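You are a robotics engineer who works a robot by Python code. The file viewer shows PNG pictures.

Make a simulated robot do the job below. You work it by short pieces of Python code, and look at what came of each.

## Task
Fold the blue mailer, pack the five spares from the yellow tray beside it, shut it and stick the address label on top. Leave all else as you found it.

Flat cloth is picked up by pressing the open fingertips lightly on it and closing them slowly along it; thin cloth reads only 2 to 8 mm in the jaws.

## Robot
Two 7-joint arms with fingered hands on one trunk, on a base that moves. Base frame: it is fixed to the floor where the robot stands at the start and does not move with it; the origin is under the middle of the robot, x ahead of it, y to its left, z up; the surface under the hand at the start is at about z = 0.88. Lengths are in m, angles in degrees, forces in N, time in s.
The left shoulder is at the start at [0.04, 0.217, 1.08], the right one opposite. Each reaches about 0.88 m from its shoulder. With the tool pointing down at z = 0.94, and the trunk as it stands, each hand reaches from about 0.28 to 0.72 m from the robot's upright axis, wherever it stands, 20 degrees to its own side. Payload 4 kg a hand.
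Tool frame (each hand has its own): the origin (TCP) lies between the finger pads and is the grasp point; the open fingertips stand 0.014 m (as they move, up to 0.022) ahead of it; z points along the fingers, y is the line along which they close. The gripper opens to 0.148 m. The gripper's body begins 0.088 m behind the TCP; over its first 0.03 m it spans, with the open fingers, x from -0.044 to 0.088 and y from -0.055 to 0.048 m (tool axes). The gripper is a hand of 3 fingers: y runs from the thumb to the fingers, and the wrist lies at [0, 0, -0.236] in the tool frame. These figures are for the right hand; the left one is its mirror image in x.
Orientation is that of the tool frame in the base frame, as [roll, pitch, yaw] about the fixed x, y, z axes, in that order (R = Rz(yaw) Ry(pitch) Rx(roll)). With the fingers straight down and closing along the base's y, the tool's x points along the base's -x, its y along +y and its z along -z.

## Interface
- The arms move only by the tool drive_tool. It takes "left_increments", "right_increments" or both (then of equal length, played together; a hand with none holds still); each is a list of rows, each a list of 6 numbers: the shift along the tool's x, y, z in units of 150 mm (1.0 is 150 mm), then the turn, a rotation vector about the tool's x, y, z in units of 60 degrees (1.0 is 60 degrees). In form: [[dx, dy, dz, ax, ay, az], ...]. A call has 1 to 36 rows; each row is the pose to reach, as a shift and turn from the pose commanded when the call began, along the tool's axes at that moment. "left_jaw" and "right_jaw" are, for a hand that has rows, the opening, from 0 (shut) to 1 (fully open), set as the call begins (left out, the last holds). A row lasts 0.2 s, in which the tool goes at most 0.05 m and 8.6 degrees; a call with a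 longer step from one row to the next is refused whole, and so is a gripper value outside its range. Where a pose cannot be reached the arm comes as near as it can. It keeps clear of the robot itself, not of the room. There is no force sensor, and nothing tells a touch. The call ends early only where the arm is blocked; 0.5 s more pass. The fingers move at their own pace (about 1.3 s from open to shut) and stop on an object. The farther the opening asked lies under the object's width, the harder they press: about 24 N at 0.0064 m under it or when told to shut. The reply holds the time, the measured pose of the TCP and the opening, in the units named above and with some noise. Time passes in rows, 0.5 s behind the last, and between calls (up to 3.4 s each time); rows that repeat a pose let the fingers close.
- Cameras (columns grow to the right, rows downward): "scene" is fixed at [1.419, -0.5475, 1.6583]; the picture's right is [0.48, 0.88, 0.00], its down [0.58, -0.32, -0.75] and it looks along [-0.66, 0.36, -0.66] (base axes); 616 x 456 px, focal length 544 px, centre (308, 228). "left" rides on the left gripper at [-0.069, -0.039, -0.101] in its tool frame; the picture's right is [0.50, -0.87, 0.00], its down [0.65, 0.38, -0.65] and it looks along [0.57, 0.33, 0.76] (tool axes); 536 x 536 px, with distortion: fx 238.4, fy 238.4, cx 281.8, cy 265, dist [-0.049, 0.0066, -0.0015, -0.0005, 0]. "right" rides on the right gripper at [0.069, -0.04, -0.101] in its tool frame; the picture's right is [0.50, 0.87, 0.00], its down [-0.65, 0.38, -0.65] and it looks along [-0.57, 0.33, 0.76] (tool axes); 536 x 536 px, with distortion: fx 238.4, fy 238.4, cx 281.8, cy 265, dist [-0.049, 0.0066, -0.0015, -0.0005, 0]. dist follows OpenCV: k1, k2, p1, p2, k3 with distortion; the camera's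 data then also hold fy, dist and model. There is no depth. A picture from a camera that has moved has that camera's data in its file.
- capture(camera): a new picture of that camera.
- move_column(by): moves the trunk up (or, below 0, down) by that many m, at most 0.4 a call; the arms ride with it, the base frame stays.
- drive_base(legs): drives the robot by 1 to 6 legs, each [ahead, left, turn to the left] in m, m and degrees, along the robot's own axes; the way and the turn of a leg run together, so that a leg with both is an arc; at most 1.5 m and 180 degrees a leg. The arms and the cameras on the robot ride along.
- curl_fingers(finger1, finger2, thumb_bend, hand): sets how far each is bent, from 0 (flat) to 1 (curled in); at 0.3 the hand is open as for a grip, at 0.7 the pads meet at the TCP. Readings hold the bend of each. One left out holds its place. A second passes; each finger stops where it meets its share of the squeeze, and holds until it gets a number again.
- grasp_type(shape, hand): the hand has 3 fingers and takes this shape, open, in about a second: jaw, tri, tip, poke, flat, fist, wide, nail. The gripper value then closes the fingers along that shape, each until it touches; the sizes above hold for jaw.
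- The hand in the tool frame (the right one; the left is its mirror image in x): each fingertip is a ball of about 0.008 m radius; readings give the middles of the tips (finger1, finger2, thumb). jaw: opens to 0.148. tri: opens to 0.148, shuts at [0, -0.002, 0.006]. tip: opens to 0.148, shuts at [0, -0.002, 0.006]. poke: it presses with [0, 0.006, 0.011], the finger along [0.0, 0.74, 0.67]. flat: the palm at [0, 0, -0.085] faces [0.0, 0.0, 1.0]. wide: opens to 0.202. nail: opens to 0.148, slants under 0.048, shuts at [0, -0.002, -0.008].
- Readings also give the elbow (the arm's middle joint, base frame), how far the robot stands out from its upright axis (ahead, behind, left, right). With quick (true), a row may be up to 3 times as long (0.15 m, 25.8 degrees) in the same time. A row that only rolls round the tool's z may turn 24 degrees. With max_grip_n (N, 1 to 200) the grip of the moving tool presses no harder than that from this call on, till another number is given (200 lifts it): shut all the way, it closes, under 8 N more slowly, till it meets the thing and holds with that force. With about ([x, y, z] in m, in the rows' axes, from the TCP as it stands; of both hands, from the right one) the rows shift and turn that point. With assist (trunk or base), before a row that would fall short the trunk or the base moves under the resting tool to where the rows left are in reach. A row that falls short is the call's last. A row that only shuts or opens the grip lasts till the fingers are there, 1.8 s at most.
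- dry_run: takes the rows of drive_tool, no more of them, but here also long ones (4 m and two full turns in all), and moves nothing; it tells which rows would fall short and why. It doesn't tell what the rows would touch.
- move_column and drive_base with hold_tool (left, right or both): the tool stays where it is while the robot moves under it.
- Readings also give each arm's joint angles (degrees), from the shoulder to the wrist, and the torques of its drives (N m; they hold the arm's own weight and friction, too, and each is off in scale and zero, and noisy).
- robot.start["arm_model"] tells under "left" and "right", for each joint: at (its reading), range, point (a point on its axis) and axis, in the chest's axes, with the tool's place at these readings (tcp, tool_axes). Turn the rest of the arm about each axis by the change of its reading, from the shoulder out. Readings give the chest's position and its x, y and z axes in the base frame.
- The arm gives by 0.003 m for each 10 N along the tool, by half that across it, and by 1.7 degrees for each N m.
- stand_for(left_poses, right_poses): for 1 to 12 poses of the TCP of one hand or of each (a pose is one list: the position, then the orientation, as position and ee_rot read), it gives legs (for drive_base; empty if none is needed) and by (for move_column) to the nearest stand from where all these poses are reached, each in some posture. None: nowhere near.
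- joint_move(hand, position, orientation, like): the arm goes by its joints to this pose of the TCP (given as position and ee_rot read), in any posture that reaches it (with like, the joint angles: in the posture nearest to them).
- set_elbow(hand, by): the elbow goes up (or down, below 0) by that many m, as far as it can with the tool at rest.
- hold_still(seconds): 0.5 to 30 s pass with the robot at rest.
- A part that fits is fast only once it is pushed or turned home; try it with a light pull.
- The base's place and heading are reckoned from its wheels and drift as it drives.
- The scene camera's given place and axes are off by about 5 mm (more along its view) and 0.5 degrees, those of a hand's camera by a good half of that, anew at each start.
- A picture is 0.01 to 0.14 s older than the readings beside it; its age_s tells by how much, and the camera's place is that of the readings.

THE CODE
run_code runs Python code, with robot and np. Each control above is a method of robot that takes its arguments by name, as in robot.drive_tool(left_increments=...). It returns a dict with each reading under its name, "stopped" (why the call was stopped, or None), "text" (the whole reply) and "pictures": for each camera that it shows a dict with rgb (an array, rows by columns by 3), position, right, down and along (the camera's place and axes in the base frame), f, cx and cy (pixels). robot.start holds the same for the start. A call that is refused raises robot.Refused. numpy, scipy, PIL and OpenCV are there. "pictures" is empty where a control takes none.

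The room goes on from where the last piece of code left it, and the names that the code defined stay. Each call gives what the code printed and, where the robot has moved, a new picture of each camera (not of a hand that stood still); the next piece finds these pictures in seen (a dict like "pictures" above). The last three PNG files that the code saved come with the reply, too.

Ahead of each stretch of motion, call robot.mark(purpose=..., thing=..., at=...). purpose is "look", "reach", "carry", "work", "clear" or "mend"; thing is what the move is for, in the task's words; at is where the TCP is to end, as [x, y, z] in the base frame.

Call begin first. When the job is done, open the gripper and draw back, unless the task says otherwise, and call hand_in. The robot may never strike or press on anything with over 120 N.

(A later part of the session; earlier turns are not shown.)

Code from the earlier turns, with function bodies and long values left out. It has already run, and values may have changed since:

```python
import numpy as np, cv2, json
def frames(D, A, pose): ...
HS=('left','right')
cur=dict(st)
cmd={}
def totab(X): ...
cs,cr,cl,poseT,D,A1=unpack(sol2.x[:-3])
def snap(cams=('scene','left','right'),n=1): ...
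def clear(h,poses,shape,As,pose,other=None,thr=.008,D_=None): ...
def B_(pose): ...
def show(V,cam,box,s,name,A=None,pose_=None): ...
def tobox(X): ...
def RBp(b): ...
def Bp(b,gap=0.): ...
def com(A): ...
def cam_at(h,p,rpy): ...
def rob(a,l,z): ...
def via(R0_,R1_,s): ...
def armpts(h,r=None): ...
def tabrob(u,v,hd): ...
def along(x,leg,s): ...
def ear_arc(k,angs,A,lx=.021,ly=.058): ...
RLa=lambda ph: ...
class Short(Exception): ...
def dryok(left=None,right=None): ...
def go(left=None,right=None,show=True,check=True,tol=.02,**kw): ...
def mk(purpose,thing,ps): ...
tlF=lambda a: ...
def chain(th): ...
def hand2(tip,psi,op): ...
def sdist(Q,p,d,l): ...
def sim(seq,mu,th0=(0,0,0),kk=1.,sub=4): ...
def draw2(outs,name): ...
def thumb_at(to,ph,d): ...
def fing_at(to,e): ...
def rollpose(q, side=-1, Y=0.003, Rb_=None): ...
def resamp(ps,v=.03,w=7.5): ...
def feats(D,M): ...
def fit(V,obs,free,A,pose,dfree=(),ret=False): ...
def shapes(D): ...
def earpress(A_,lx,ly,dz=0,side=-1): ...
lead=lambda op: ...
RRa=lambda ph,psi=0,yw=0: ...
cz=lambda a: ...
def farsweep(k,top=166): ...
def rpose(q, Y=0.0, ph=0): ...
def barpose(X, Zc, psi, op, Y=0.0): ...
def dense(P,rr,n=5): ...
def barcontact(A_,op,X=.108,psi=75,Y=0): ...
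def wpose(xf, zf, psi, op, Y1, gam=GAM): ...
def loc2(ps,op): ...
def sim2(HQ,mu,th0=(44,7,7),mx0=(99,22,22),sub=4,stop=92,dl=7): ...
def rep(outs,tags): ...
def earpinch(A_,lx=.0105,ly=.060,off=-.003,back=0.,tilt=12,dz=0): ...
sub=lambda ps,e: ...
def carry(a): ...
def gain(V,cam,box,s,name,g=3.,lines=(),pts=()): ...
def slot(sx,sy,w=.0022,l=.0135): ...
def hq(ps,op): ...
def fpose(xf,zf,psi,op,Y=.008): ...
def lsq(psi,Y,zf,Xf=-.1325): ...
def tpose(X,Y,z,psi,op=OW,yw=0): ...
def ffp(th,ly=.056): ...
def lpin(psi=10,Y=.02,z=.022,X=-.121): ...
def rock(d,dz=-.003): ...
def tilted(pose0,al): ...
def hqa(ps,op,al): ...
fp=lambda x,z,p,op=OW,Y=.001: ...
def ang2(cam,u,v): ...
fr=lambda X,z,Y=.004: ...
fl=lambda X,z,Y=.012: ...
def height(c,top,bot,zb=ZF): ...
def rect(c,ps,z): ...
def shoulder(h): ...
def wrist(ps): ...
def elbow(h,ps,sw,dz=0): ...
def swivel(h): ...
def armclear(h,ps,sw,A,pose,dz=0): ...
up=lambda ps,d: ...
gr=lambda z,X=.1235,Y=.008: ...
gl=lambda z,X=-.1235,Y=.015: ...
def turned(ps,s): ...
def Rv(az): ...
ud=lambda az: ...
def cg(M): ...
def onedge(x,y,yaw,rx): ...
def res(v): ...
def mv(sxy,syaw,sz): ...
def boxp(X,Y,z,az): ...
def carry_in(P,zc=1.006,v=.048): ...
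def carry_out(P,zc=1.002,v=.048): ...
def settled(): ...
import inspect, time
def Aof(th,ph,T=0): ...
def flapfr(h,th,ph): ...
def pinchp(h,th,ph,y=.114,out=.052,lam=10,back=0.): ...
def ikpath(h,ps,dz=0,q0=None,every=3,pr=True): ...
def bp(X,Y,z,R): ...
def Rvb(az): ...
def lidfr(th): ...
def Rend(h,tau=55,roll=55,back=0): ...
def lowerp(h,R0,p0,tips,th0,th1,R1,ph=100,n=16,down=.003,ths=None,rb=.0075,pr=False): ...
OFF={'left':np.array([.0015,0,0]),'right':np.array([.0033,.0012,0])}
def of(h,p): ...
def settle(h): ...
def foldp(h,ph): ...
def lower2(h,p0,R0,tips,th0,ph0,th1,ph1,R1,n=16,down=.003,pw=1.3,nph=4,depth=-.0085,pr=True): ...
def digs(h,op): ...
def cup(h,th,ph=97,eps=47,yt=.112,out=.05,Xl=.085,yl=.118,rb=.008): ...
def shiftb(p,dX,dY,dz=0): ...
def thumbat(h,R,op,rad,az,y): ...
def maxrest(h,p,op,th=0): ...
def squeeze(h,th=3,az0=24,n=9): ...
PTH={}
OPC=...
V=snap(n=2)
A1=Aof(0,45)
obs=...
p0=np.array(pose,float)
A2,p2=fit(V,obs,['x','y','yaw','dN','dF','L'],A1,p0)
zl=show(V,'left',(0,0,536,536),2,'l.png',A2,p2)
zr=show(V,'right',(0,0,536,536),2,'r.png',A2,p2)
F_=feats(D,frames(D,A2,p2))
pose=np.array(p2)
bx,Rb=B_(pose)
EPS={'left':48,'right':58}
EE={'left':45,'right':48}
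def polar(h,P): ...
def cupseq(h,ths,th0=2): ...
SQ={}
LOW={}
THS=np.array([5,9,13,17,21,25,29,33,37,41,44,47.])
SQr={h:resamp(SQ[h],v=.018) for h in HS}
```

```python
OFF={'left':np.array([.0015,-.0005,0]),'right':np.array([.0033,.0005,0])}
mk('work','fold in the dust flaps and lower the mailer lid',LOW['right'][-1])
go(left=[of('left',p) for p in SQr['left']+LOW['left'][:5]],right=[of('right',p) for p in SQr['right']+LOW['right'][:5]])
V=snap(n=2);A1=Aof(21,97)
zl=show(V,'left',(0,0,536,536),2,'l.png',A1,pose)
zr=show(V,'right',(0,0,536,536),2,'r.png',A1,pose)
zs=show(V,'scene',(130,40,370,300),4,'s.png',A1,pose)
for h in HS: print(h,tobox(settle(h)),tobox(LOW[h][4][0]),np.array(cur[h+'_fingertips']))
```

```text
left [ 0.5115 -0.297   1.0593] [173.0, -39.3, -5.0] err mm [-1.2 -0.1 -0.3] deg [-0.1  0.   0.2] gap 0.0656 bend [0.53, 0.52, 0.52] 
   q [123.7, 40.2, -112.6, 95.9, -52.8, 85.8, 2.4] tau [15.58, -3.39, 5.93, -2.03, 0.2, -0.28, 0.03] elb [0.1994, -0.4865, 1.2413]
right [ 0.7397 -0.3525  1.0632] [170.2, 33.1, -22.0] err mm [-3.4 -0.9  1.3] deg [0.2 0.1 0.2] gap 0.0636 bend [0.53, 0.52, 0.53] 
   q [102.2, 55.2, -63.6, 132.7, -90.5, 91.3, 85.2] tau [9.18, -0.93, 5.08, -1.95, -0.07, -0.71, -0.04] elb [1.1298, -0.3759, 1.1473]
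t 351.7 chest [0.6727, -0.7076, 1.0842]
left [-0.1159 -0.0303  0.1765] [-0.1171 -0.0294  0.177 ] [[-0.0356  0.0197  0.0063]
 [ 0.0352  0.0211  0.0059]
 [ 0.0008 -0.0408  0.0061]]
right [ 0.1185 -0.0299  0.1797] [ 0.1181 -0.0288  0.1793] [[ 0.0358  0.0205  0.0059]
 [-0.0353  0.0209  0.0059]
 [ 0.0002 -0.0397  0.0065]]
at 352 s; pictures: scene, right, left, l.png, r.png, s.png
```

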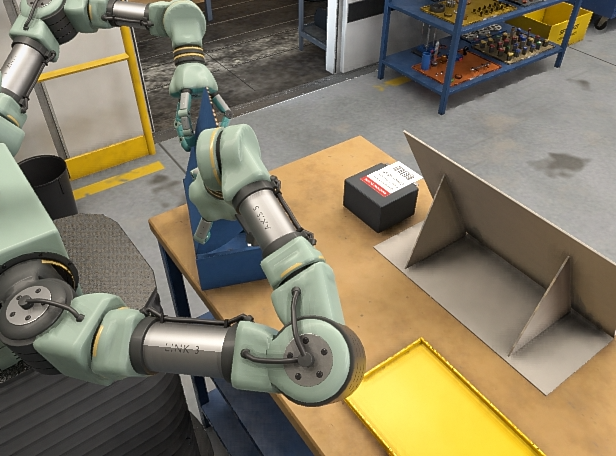

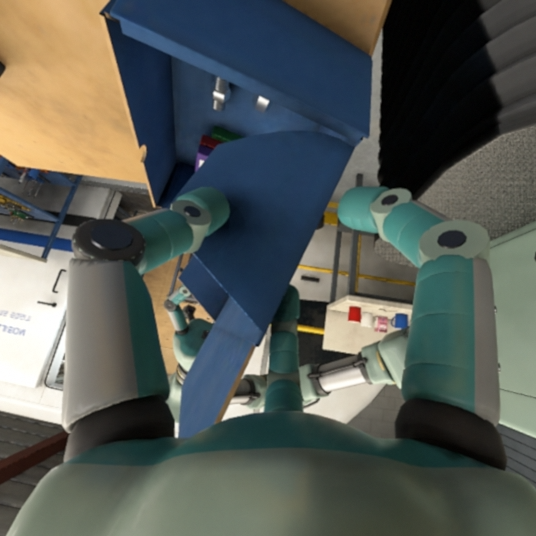

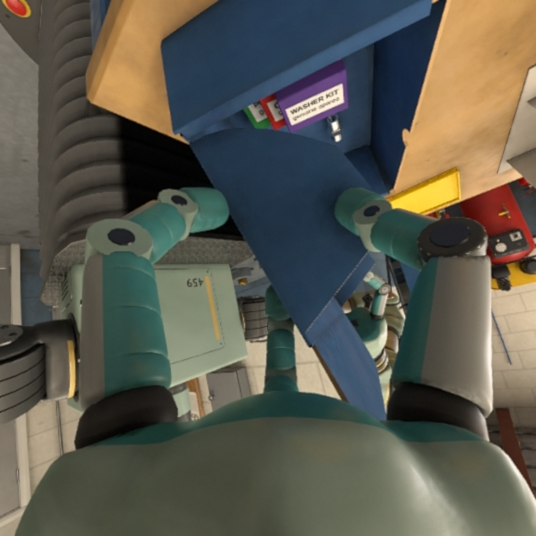

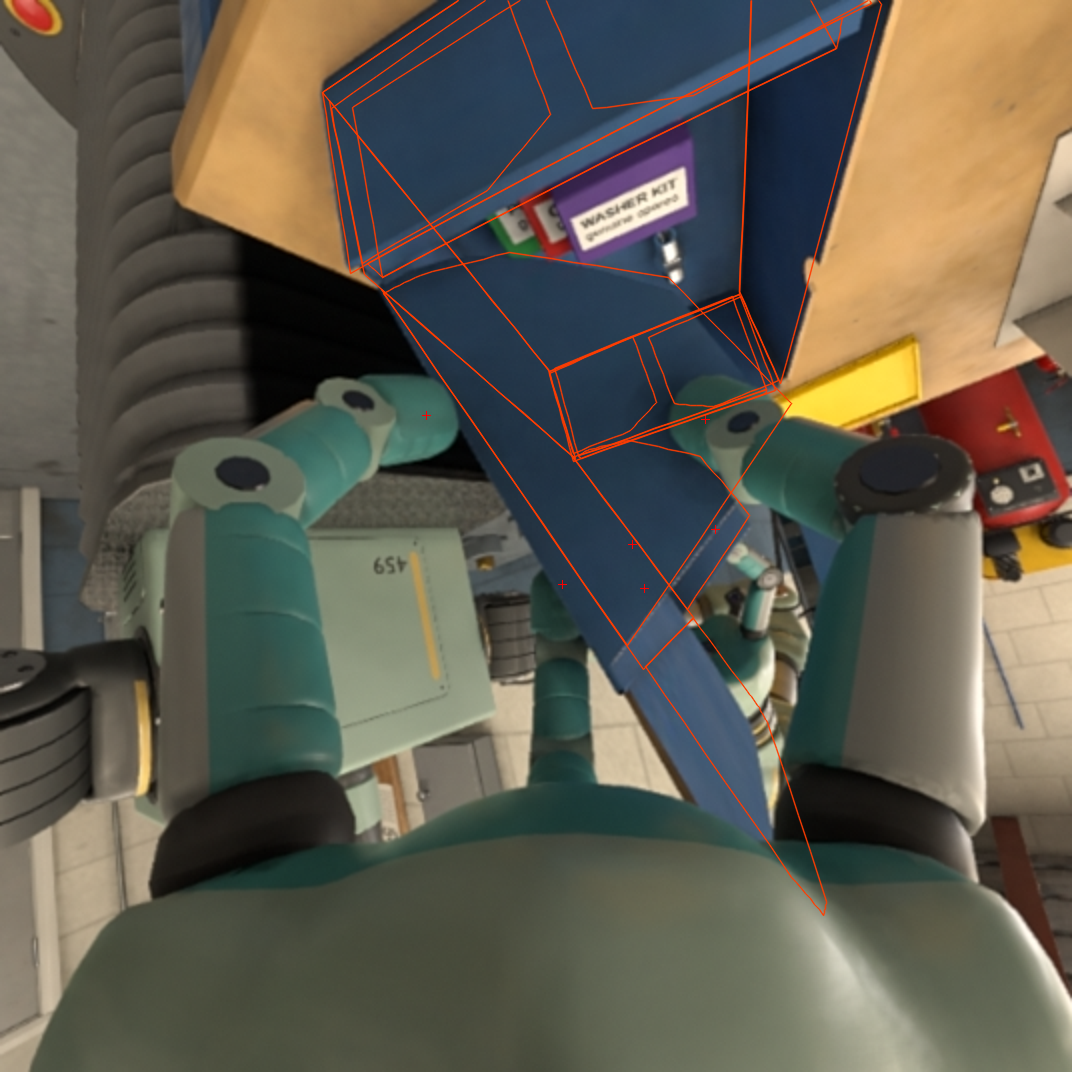

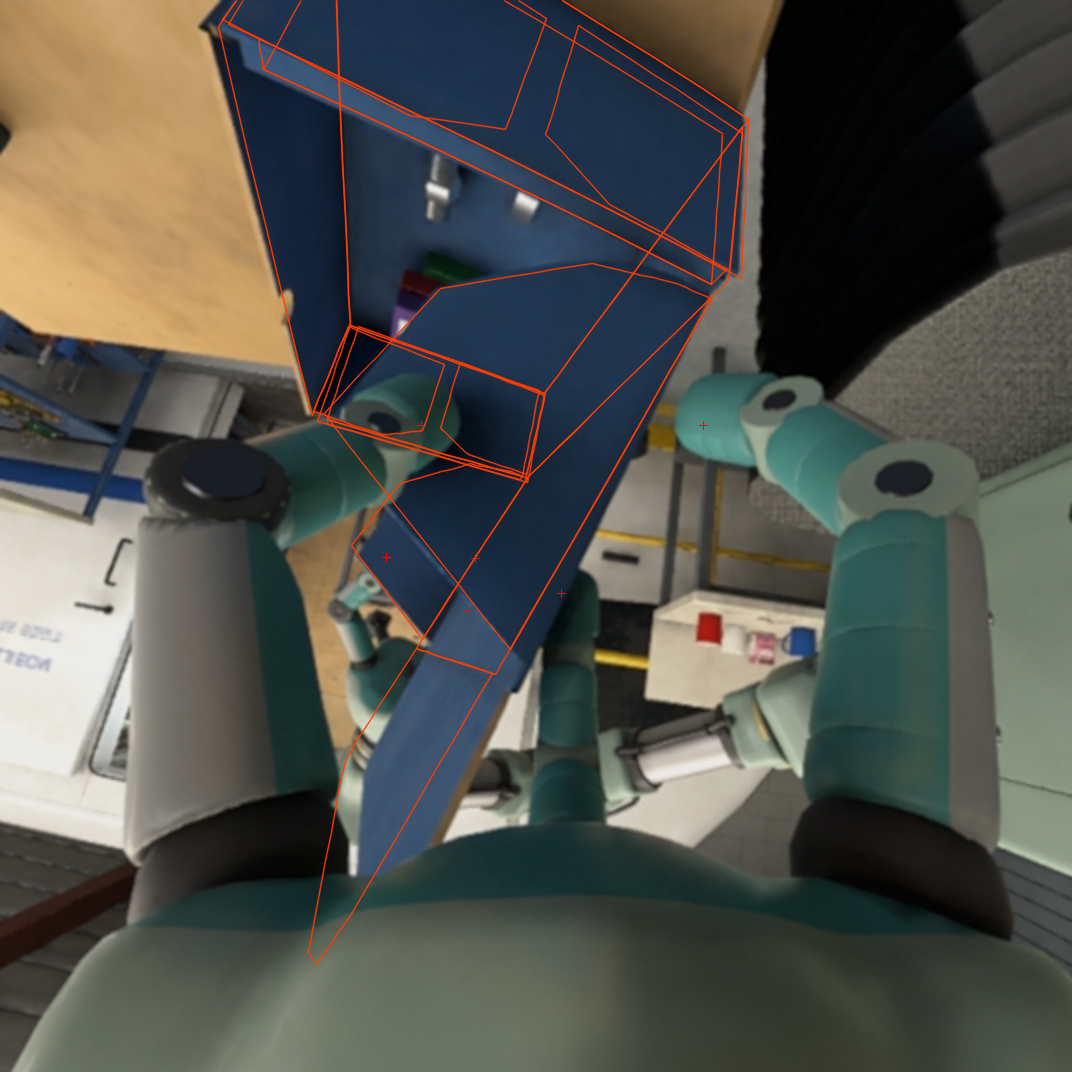

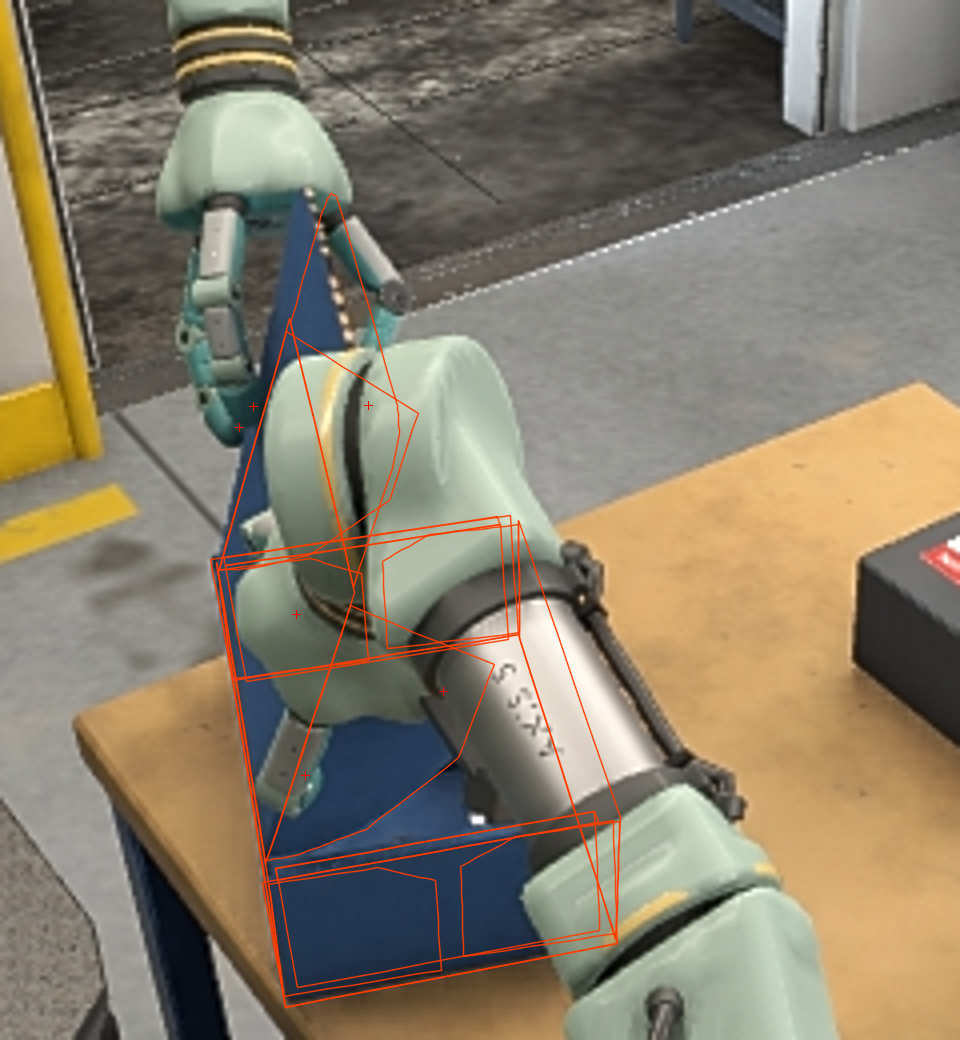

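```python
obs={'left':{'oN0o':zl(325,78),'dN3o':zl(665,287),'dN5o':zl(612,668),'oN3o':zl(350,266)},
     'right':{'oF1o':zr(744,118),'dF3o':zr(440,288),'dF5o':zr(522,662),'oF2o':zr(738,276)},
     'scene':{'oF1o':zs(288,1002)}}
A2,p2=fit(V,obs,['x','y','yaw','dN','dF','L'],Aof(19,97),pose)
print(Rb.T@(p2[:3]-pose[:3]))
zl2=show(gain(V,2) if False else V,'left',(150,20,450,240),4,'l.png',A2,p2)
zr2=show(V,'right',(90,0,390,220),4,'r.png',A2,p2)
```

```text
fit {'x': (0.6306, 0.0011), 'y': (-0.2936, 0.0008), 'yaw': (-13.9, 0.3), 'dN': (100.3, 1.7), 'dF': (94.2, 1.6), 'L': (16.3, 0.6)} rms 1.16 table [0.173  0.1175 0.8826]
[-0.0018  0.002   0.    ]
at 352 s; pictures: l.png, r.png
```

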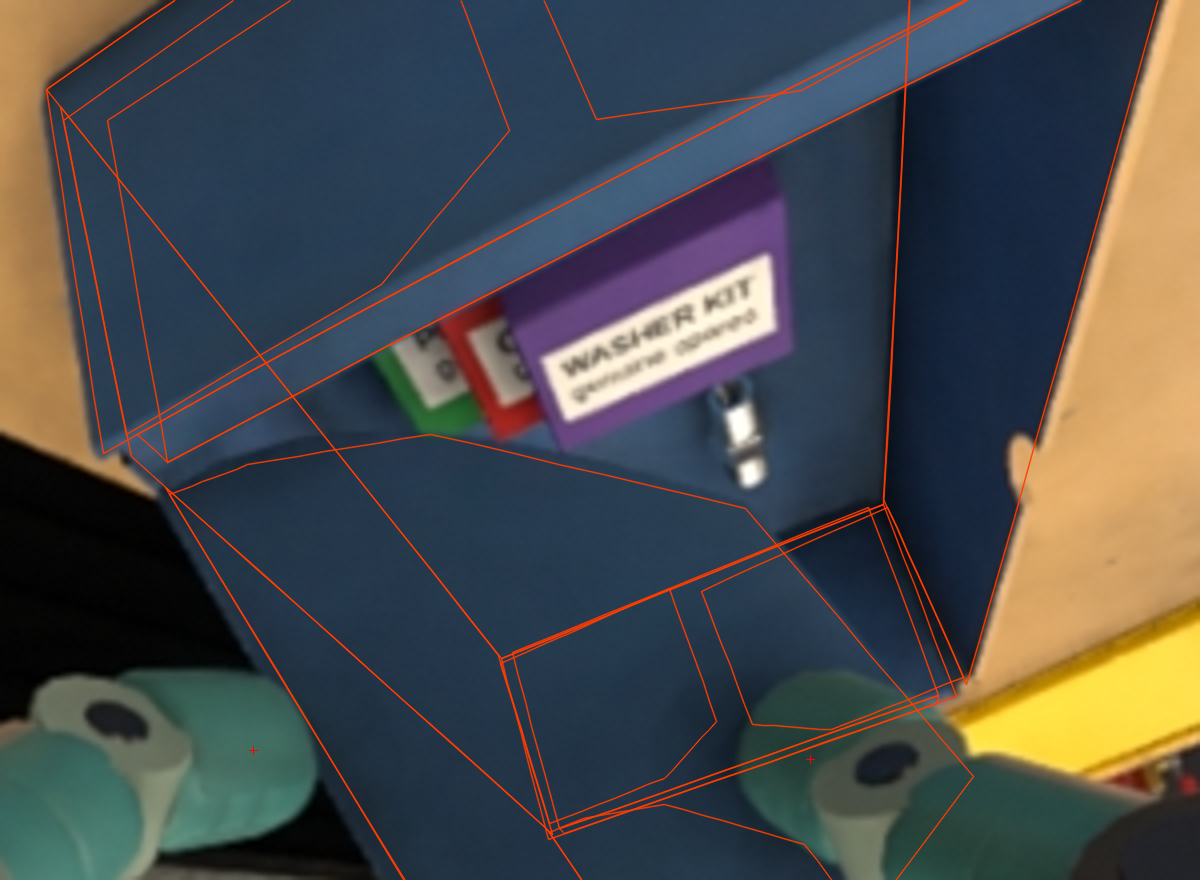

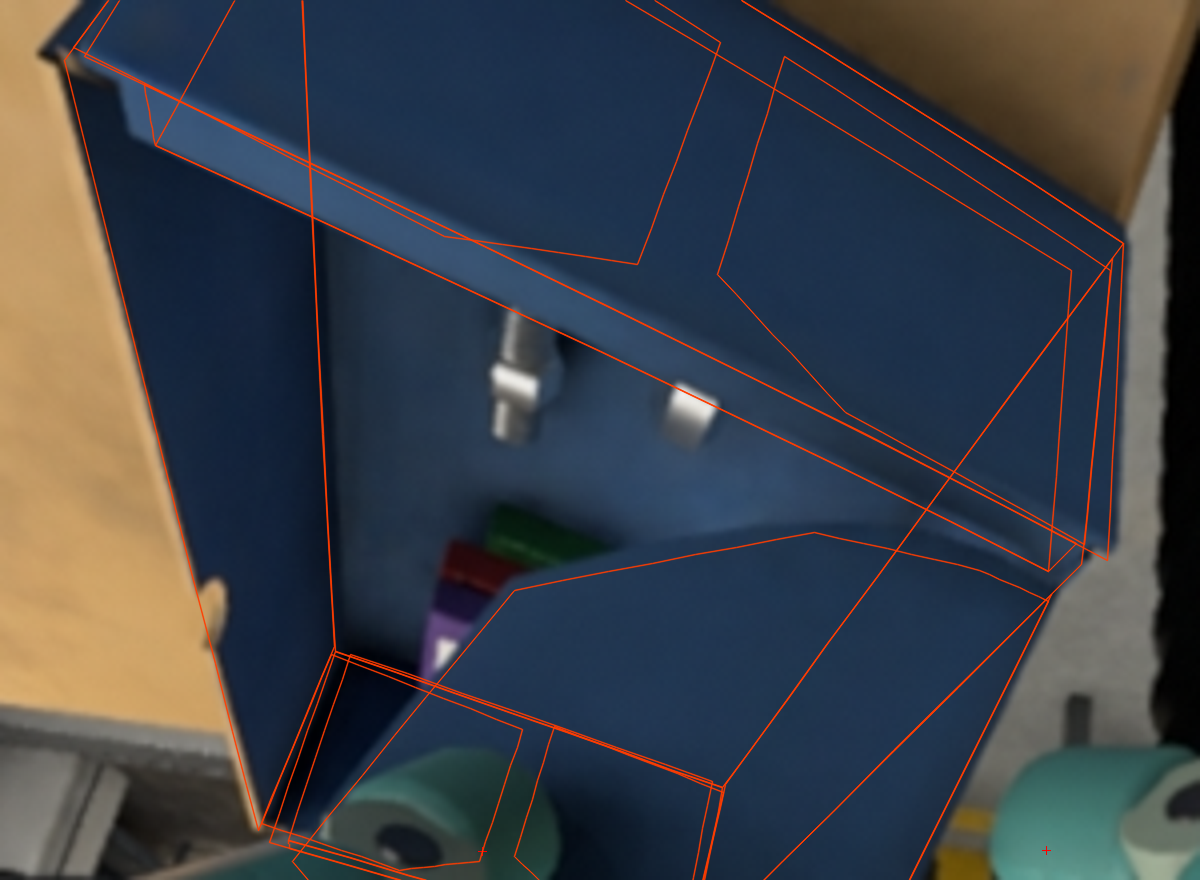

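```python
pose=np.array(p2);bx,Rb=B_(pose);YAW=pose[3]
THS2=np.array([25,29.5,34,38,42,45.5,48.5])
L2={h:[of(h,p) for p in cupseq(h,THS2)] for h in HS}
L2['right']=[shiftb(p,-.001,0) for p in L2['right']];L2['left']=[shiftb(p,.0005,0) for p in L2['left']]
go(left=L2['left'],right=L2['right'])
V=snap(n=2);A1=Aof(47,97)
zl=show(V,'left',(0,0,536,536),2,'l.png',A1,pose)
zr=show(V,'right',(0,0,536,536),2,'r.png',A1,pose)
zs=show(V,'scene',(130,40,370,300),4,'s.png',A1,pose)
for h in HS: print(h,tobox(settle(h)),np.array(cur[h+'_fingertips']))
```

```text
left [ 0.5216 -0.2609  1.0232] [141.3, -31.5, 14.8] err mm [1.3 1.1 0.6] deg [-0.1 -0.1  0. ] gap 0.0645 bend [0.53, 0.53, 0.52] 
   q [113.7, 23.9, -119.0, 68.4, -54.8, 115.7, -8.4] tau [18.87, -0.19, 4.8, -2.4, 0.29, 0.35, -0.05] elb [0.2826, -0.4076, 1.2099]
right [ 0.7463 -0.316   1.0238] [141.1, 29.5, -41.0] err mm [-1.6  0.4  0.5] deg [0.2 0.1 0.2] gap 0.0636 bend [0.53, 0.53, 0.53] 
   q [86.1, 58.6, -63.9, 119.1, -77.4, 85.6, 76.5] tau [9.74, 1.89, 6.62, -0.43, 0.33, -0.66, 0.07] elb [1.144, -0.3833, 1.0824]
t 353.6 chest [0.6729, -0.7078, 1.0833]
left [-0.1137  0.0051  0.1396] [[-0.0356  0.0197  0.0063]
 [ 0.0341  0.0206  0.0058]
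 [-0.0009 -0.0389  0.0068]]
right [0.1172 0.0042 0.1405] [[ 0.0358  0.0205  0.0059]
 [-0.0347  0.0201  0.006 ]
 [ 0.0002 -0.0397  0.0065]]
at 354 s; pictures: scene, right, left, l.png, r.png, s.png
```

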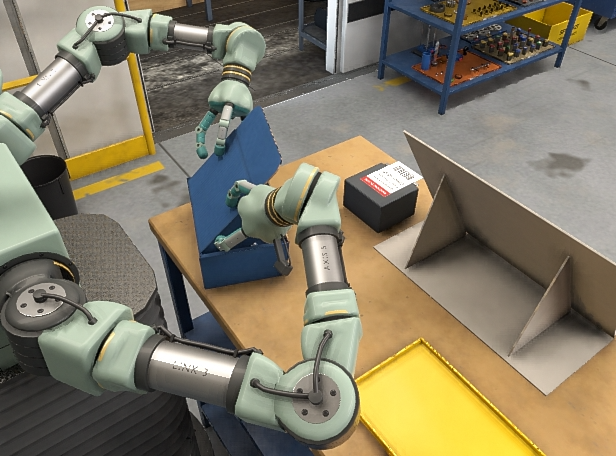

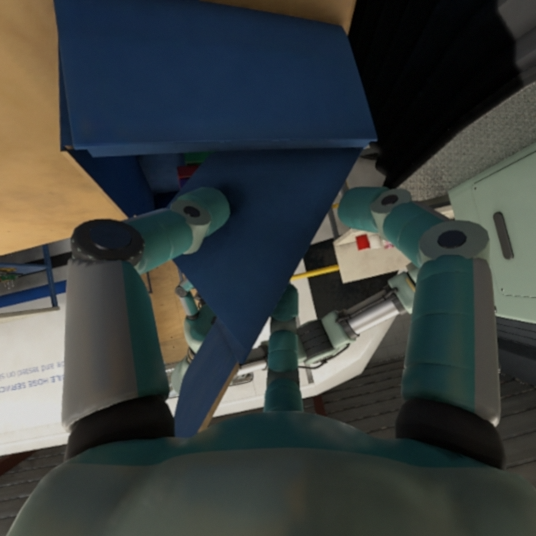

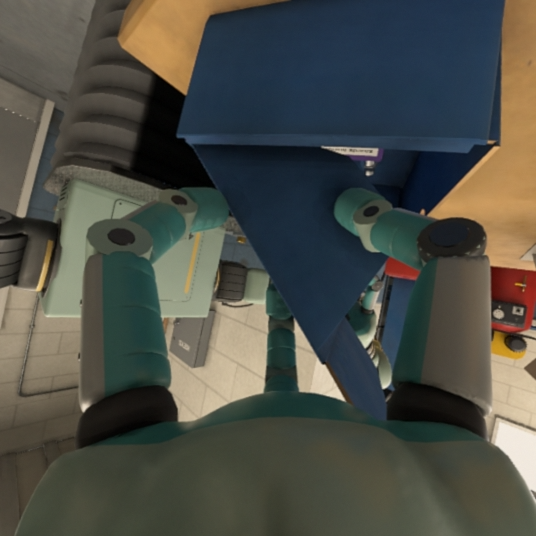

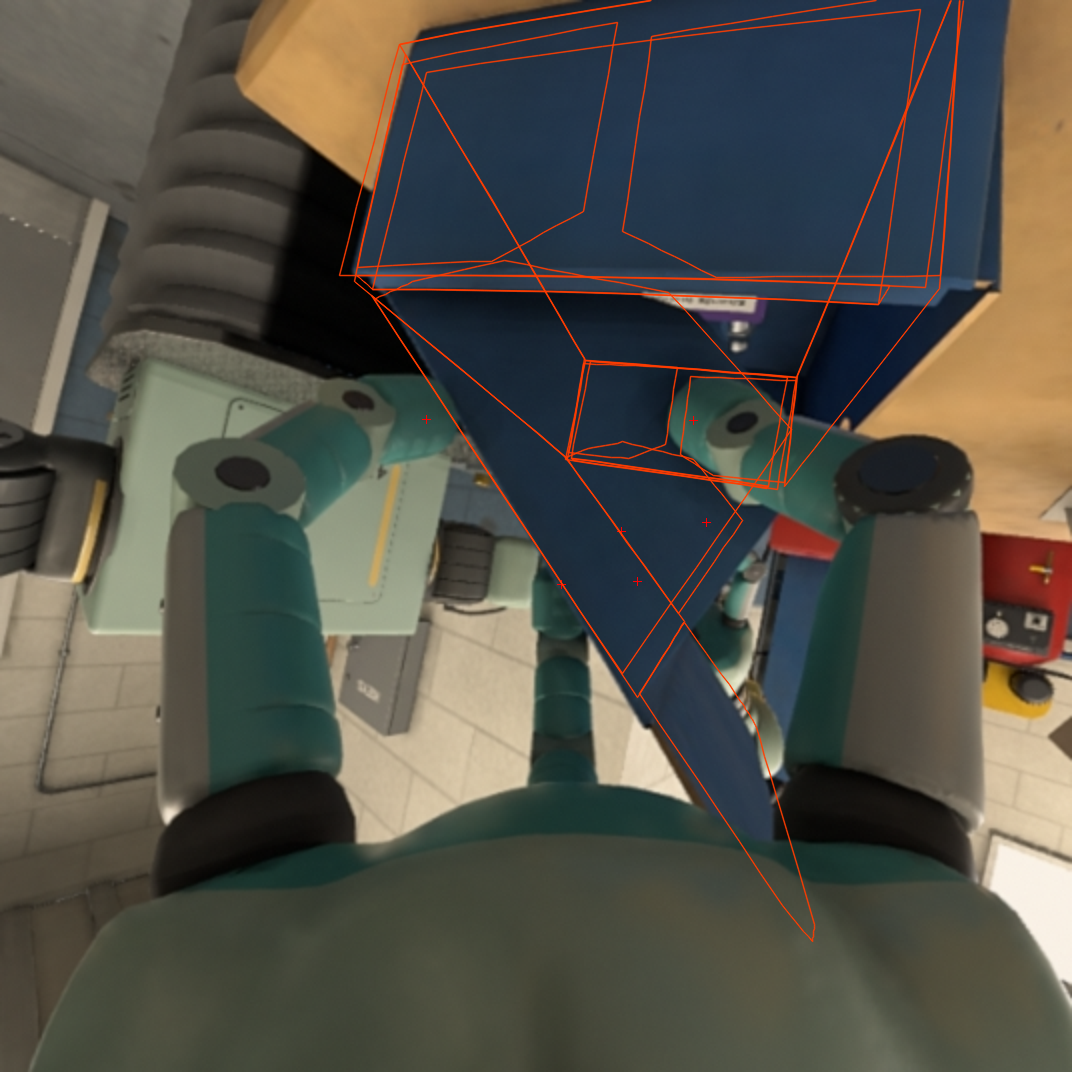

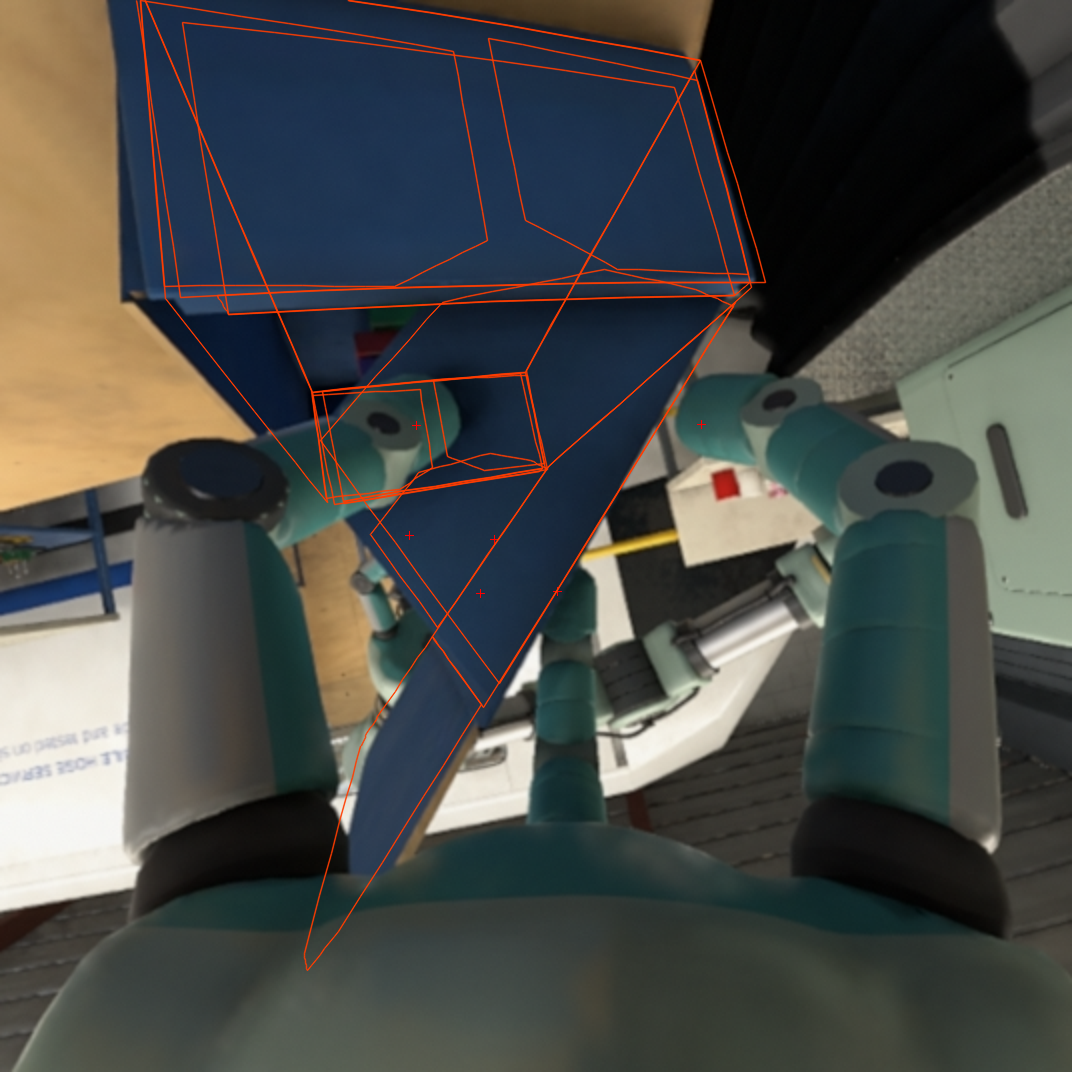

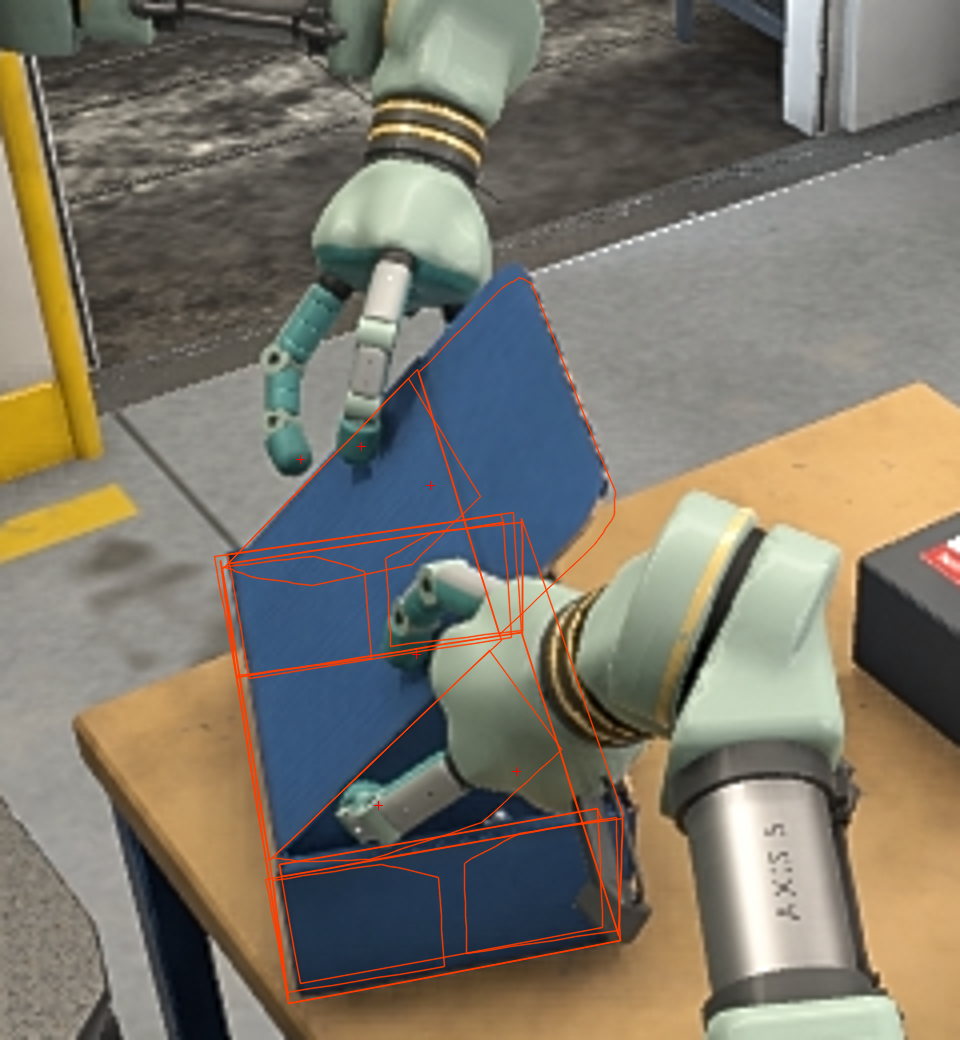

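```python
F_=feats(D,frames(D,A1,pose))
for k in('F2o','F3o','L2o','L3o','T4o','T5o','oN2o','oN3o','oF2o','oF3o'): print(k,tobox(F_[k]))
zl2=gain(V,'left',(300,80,520,260),5,'l.png',2.2)
zr2=gain(V,'right',(40,80,260,260),5,'r.png',2.2)
zs2=gain(V,'scene',(170,90,320,300),5,'s.png',1.2)
```

```text
F2o [0.1201 0.0869 0.0805]
F3o [-0.1201  0.0869  0.0805]
L2o [-0.1116  0.0328  0.1891]
L3o [0.1116 0.0328 0.1891]
T4o [-0.09    0.0891  0.2416]
T5o [0.09   0.0891 0.2416]
oN2o [-0.1265  0.08    0.0828]
oN3o [-0.1265 -0.08    0.0828]
oF2o [ 0.1265 -0.08    0.0828]
oF3o [0.1265 0.08   0.0828]
at 354 s; pictures: l.png, r.png, s.png
```

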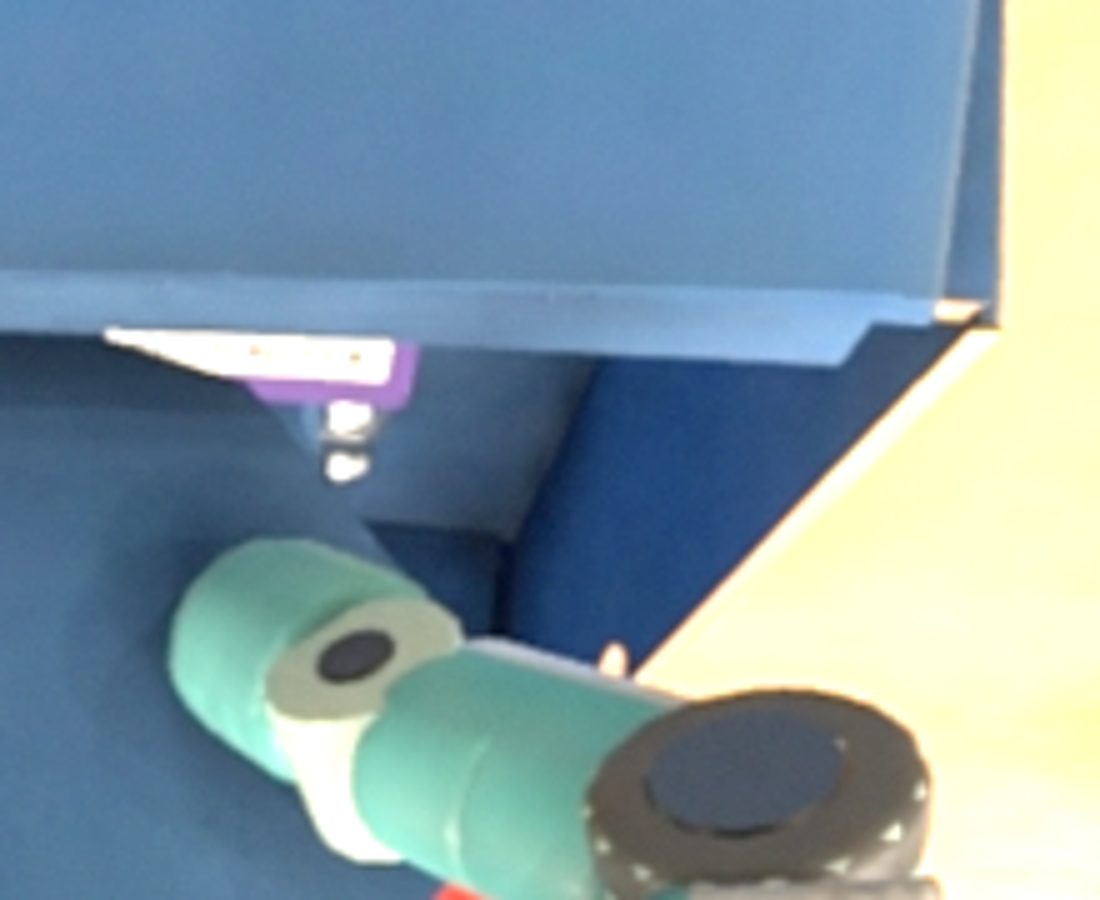

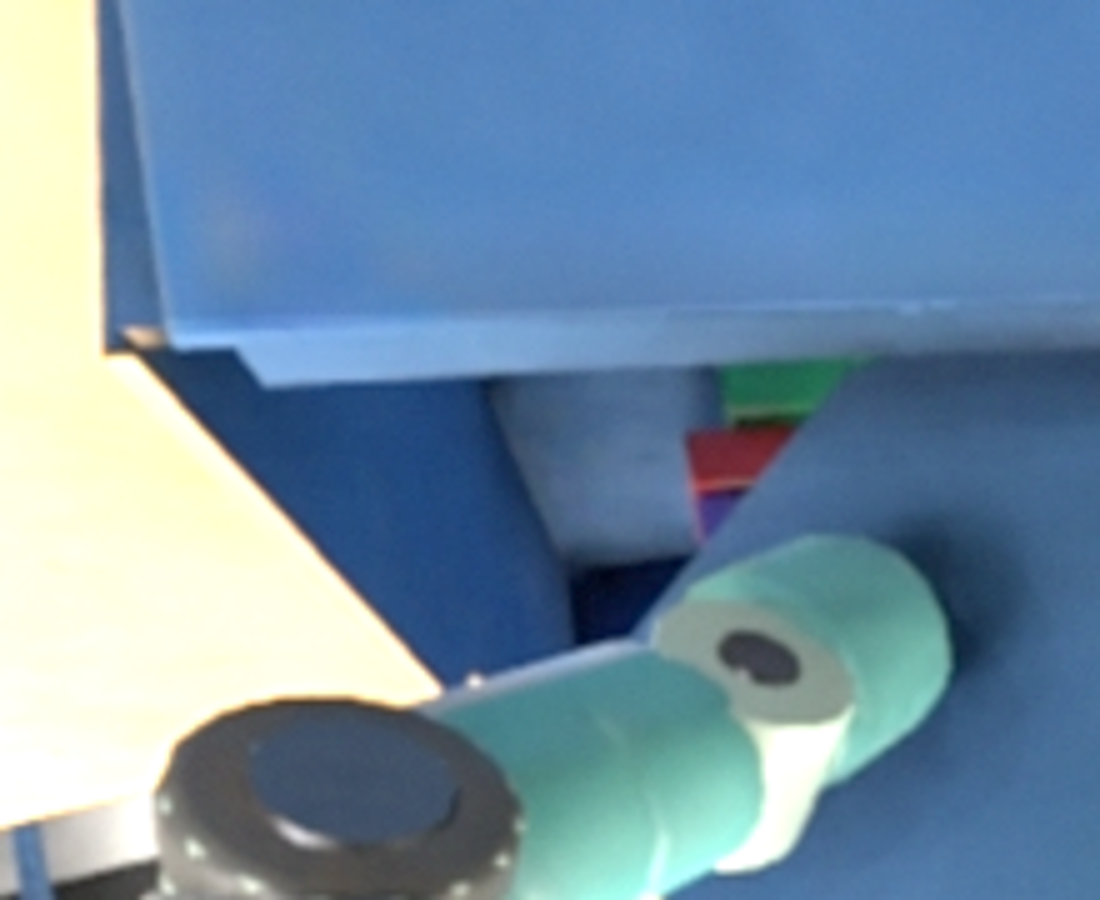

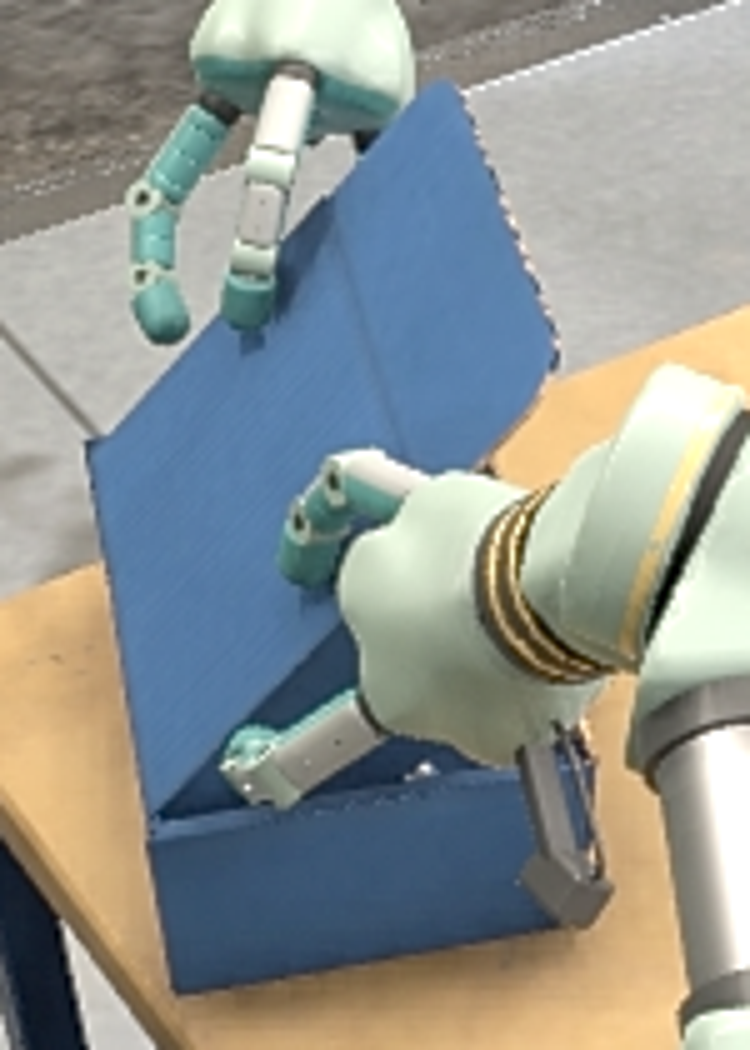

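```python
obs={'left':{'oN0o':zl(421,31),'oN3o':zl(354,272),'oN2o':zl2(938,293),'F3o':zl2(998,328),'L2o':zl(645,725)},
     'right':{'oF1o':zr(690,52),'oF2o':zr(752,280),'oF3o':zr2(167,325),'F2o':zr2(104,354),'L3o':zr(487,727)},
     'scene':{'oF1o':zs2(176,995),'L2o':zs2(331,195),'T4o':zs2(452,82),'T5o':zs2(556,345)}}
A2,p2=fit(V,obs,['x','y','yaw','L','F','T','rx'],Aof(44,97),pose)
print(Rb.T@(p2[:3]-pose[:3]))
zl=show(V,'left',(0,0,536,536),2,'l.png',A2,p2)
zr=show(V,'right',(0,0,536,536),2,'r.png',A2,p2)
zs=show(V,'scene',(170,90,320,300),5,'s.png',A2,p2)
```

```text
fit {'x': (0.6319, 0.0005), 'y': (-0.2865, 0.0006), 'yaw': (-14.6, 0.2), 'L': (43.2, 0.4), 'F': (87.5, 0.6), 'T': (-3.5, 1.5), 'rx': (-0.0, 0.3)} rms 0.93 table [0.1751 0.1243 0.8826]
[-0.0005  0.0071  0.    ]
at 354 s; pictures: l.png, r.png, s.png
```

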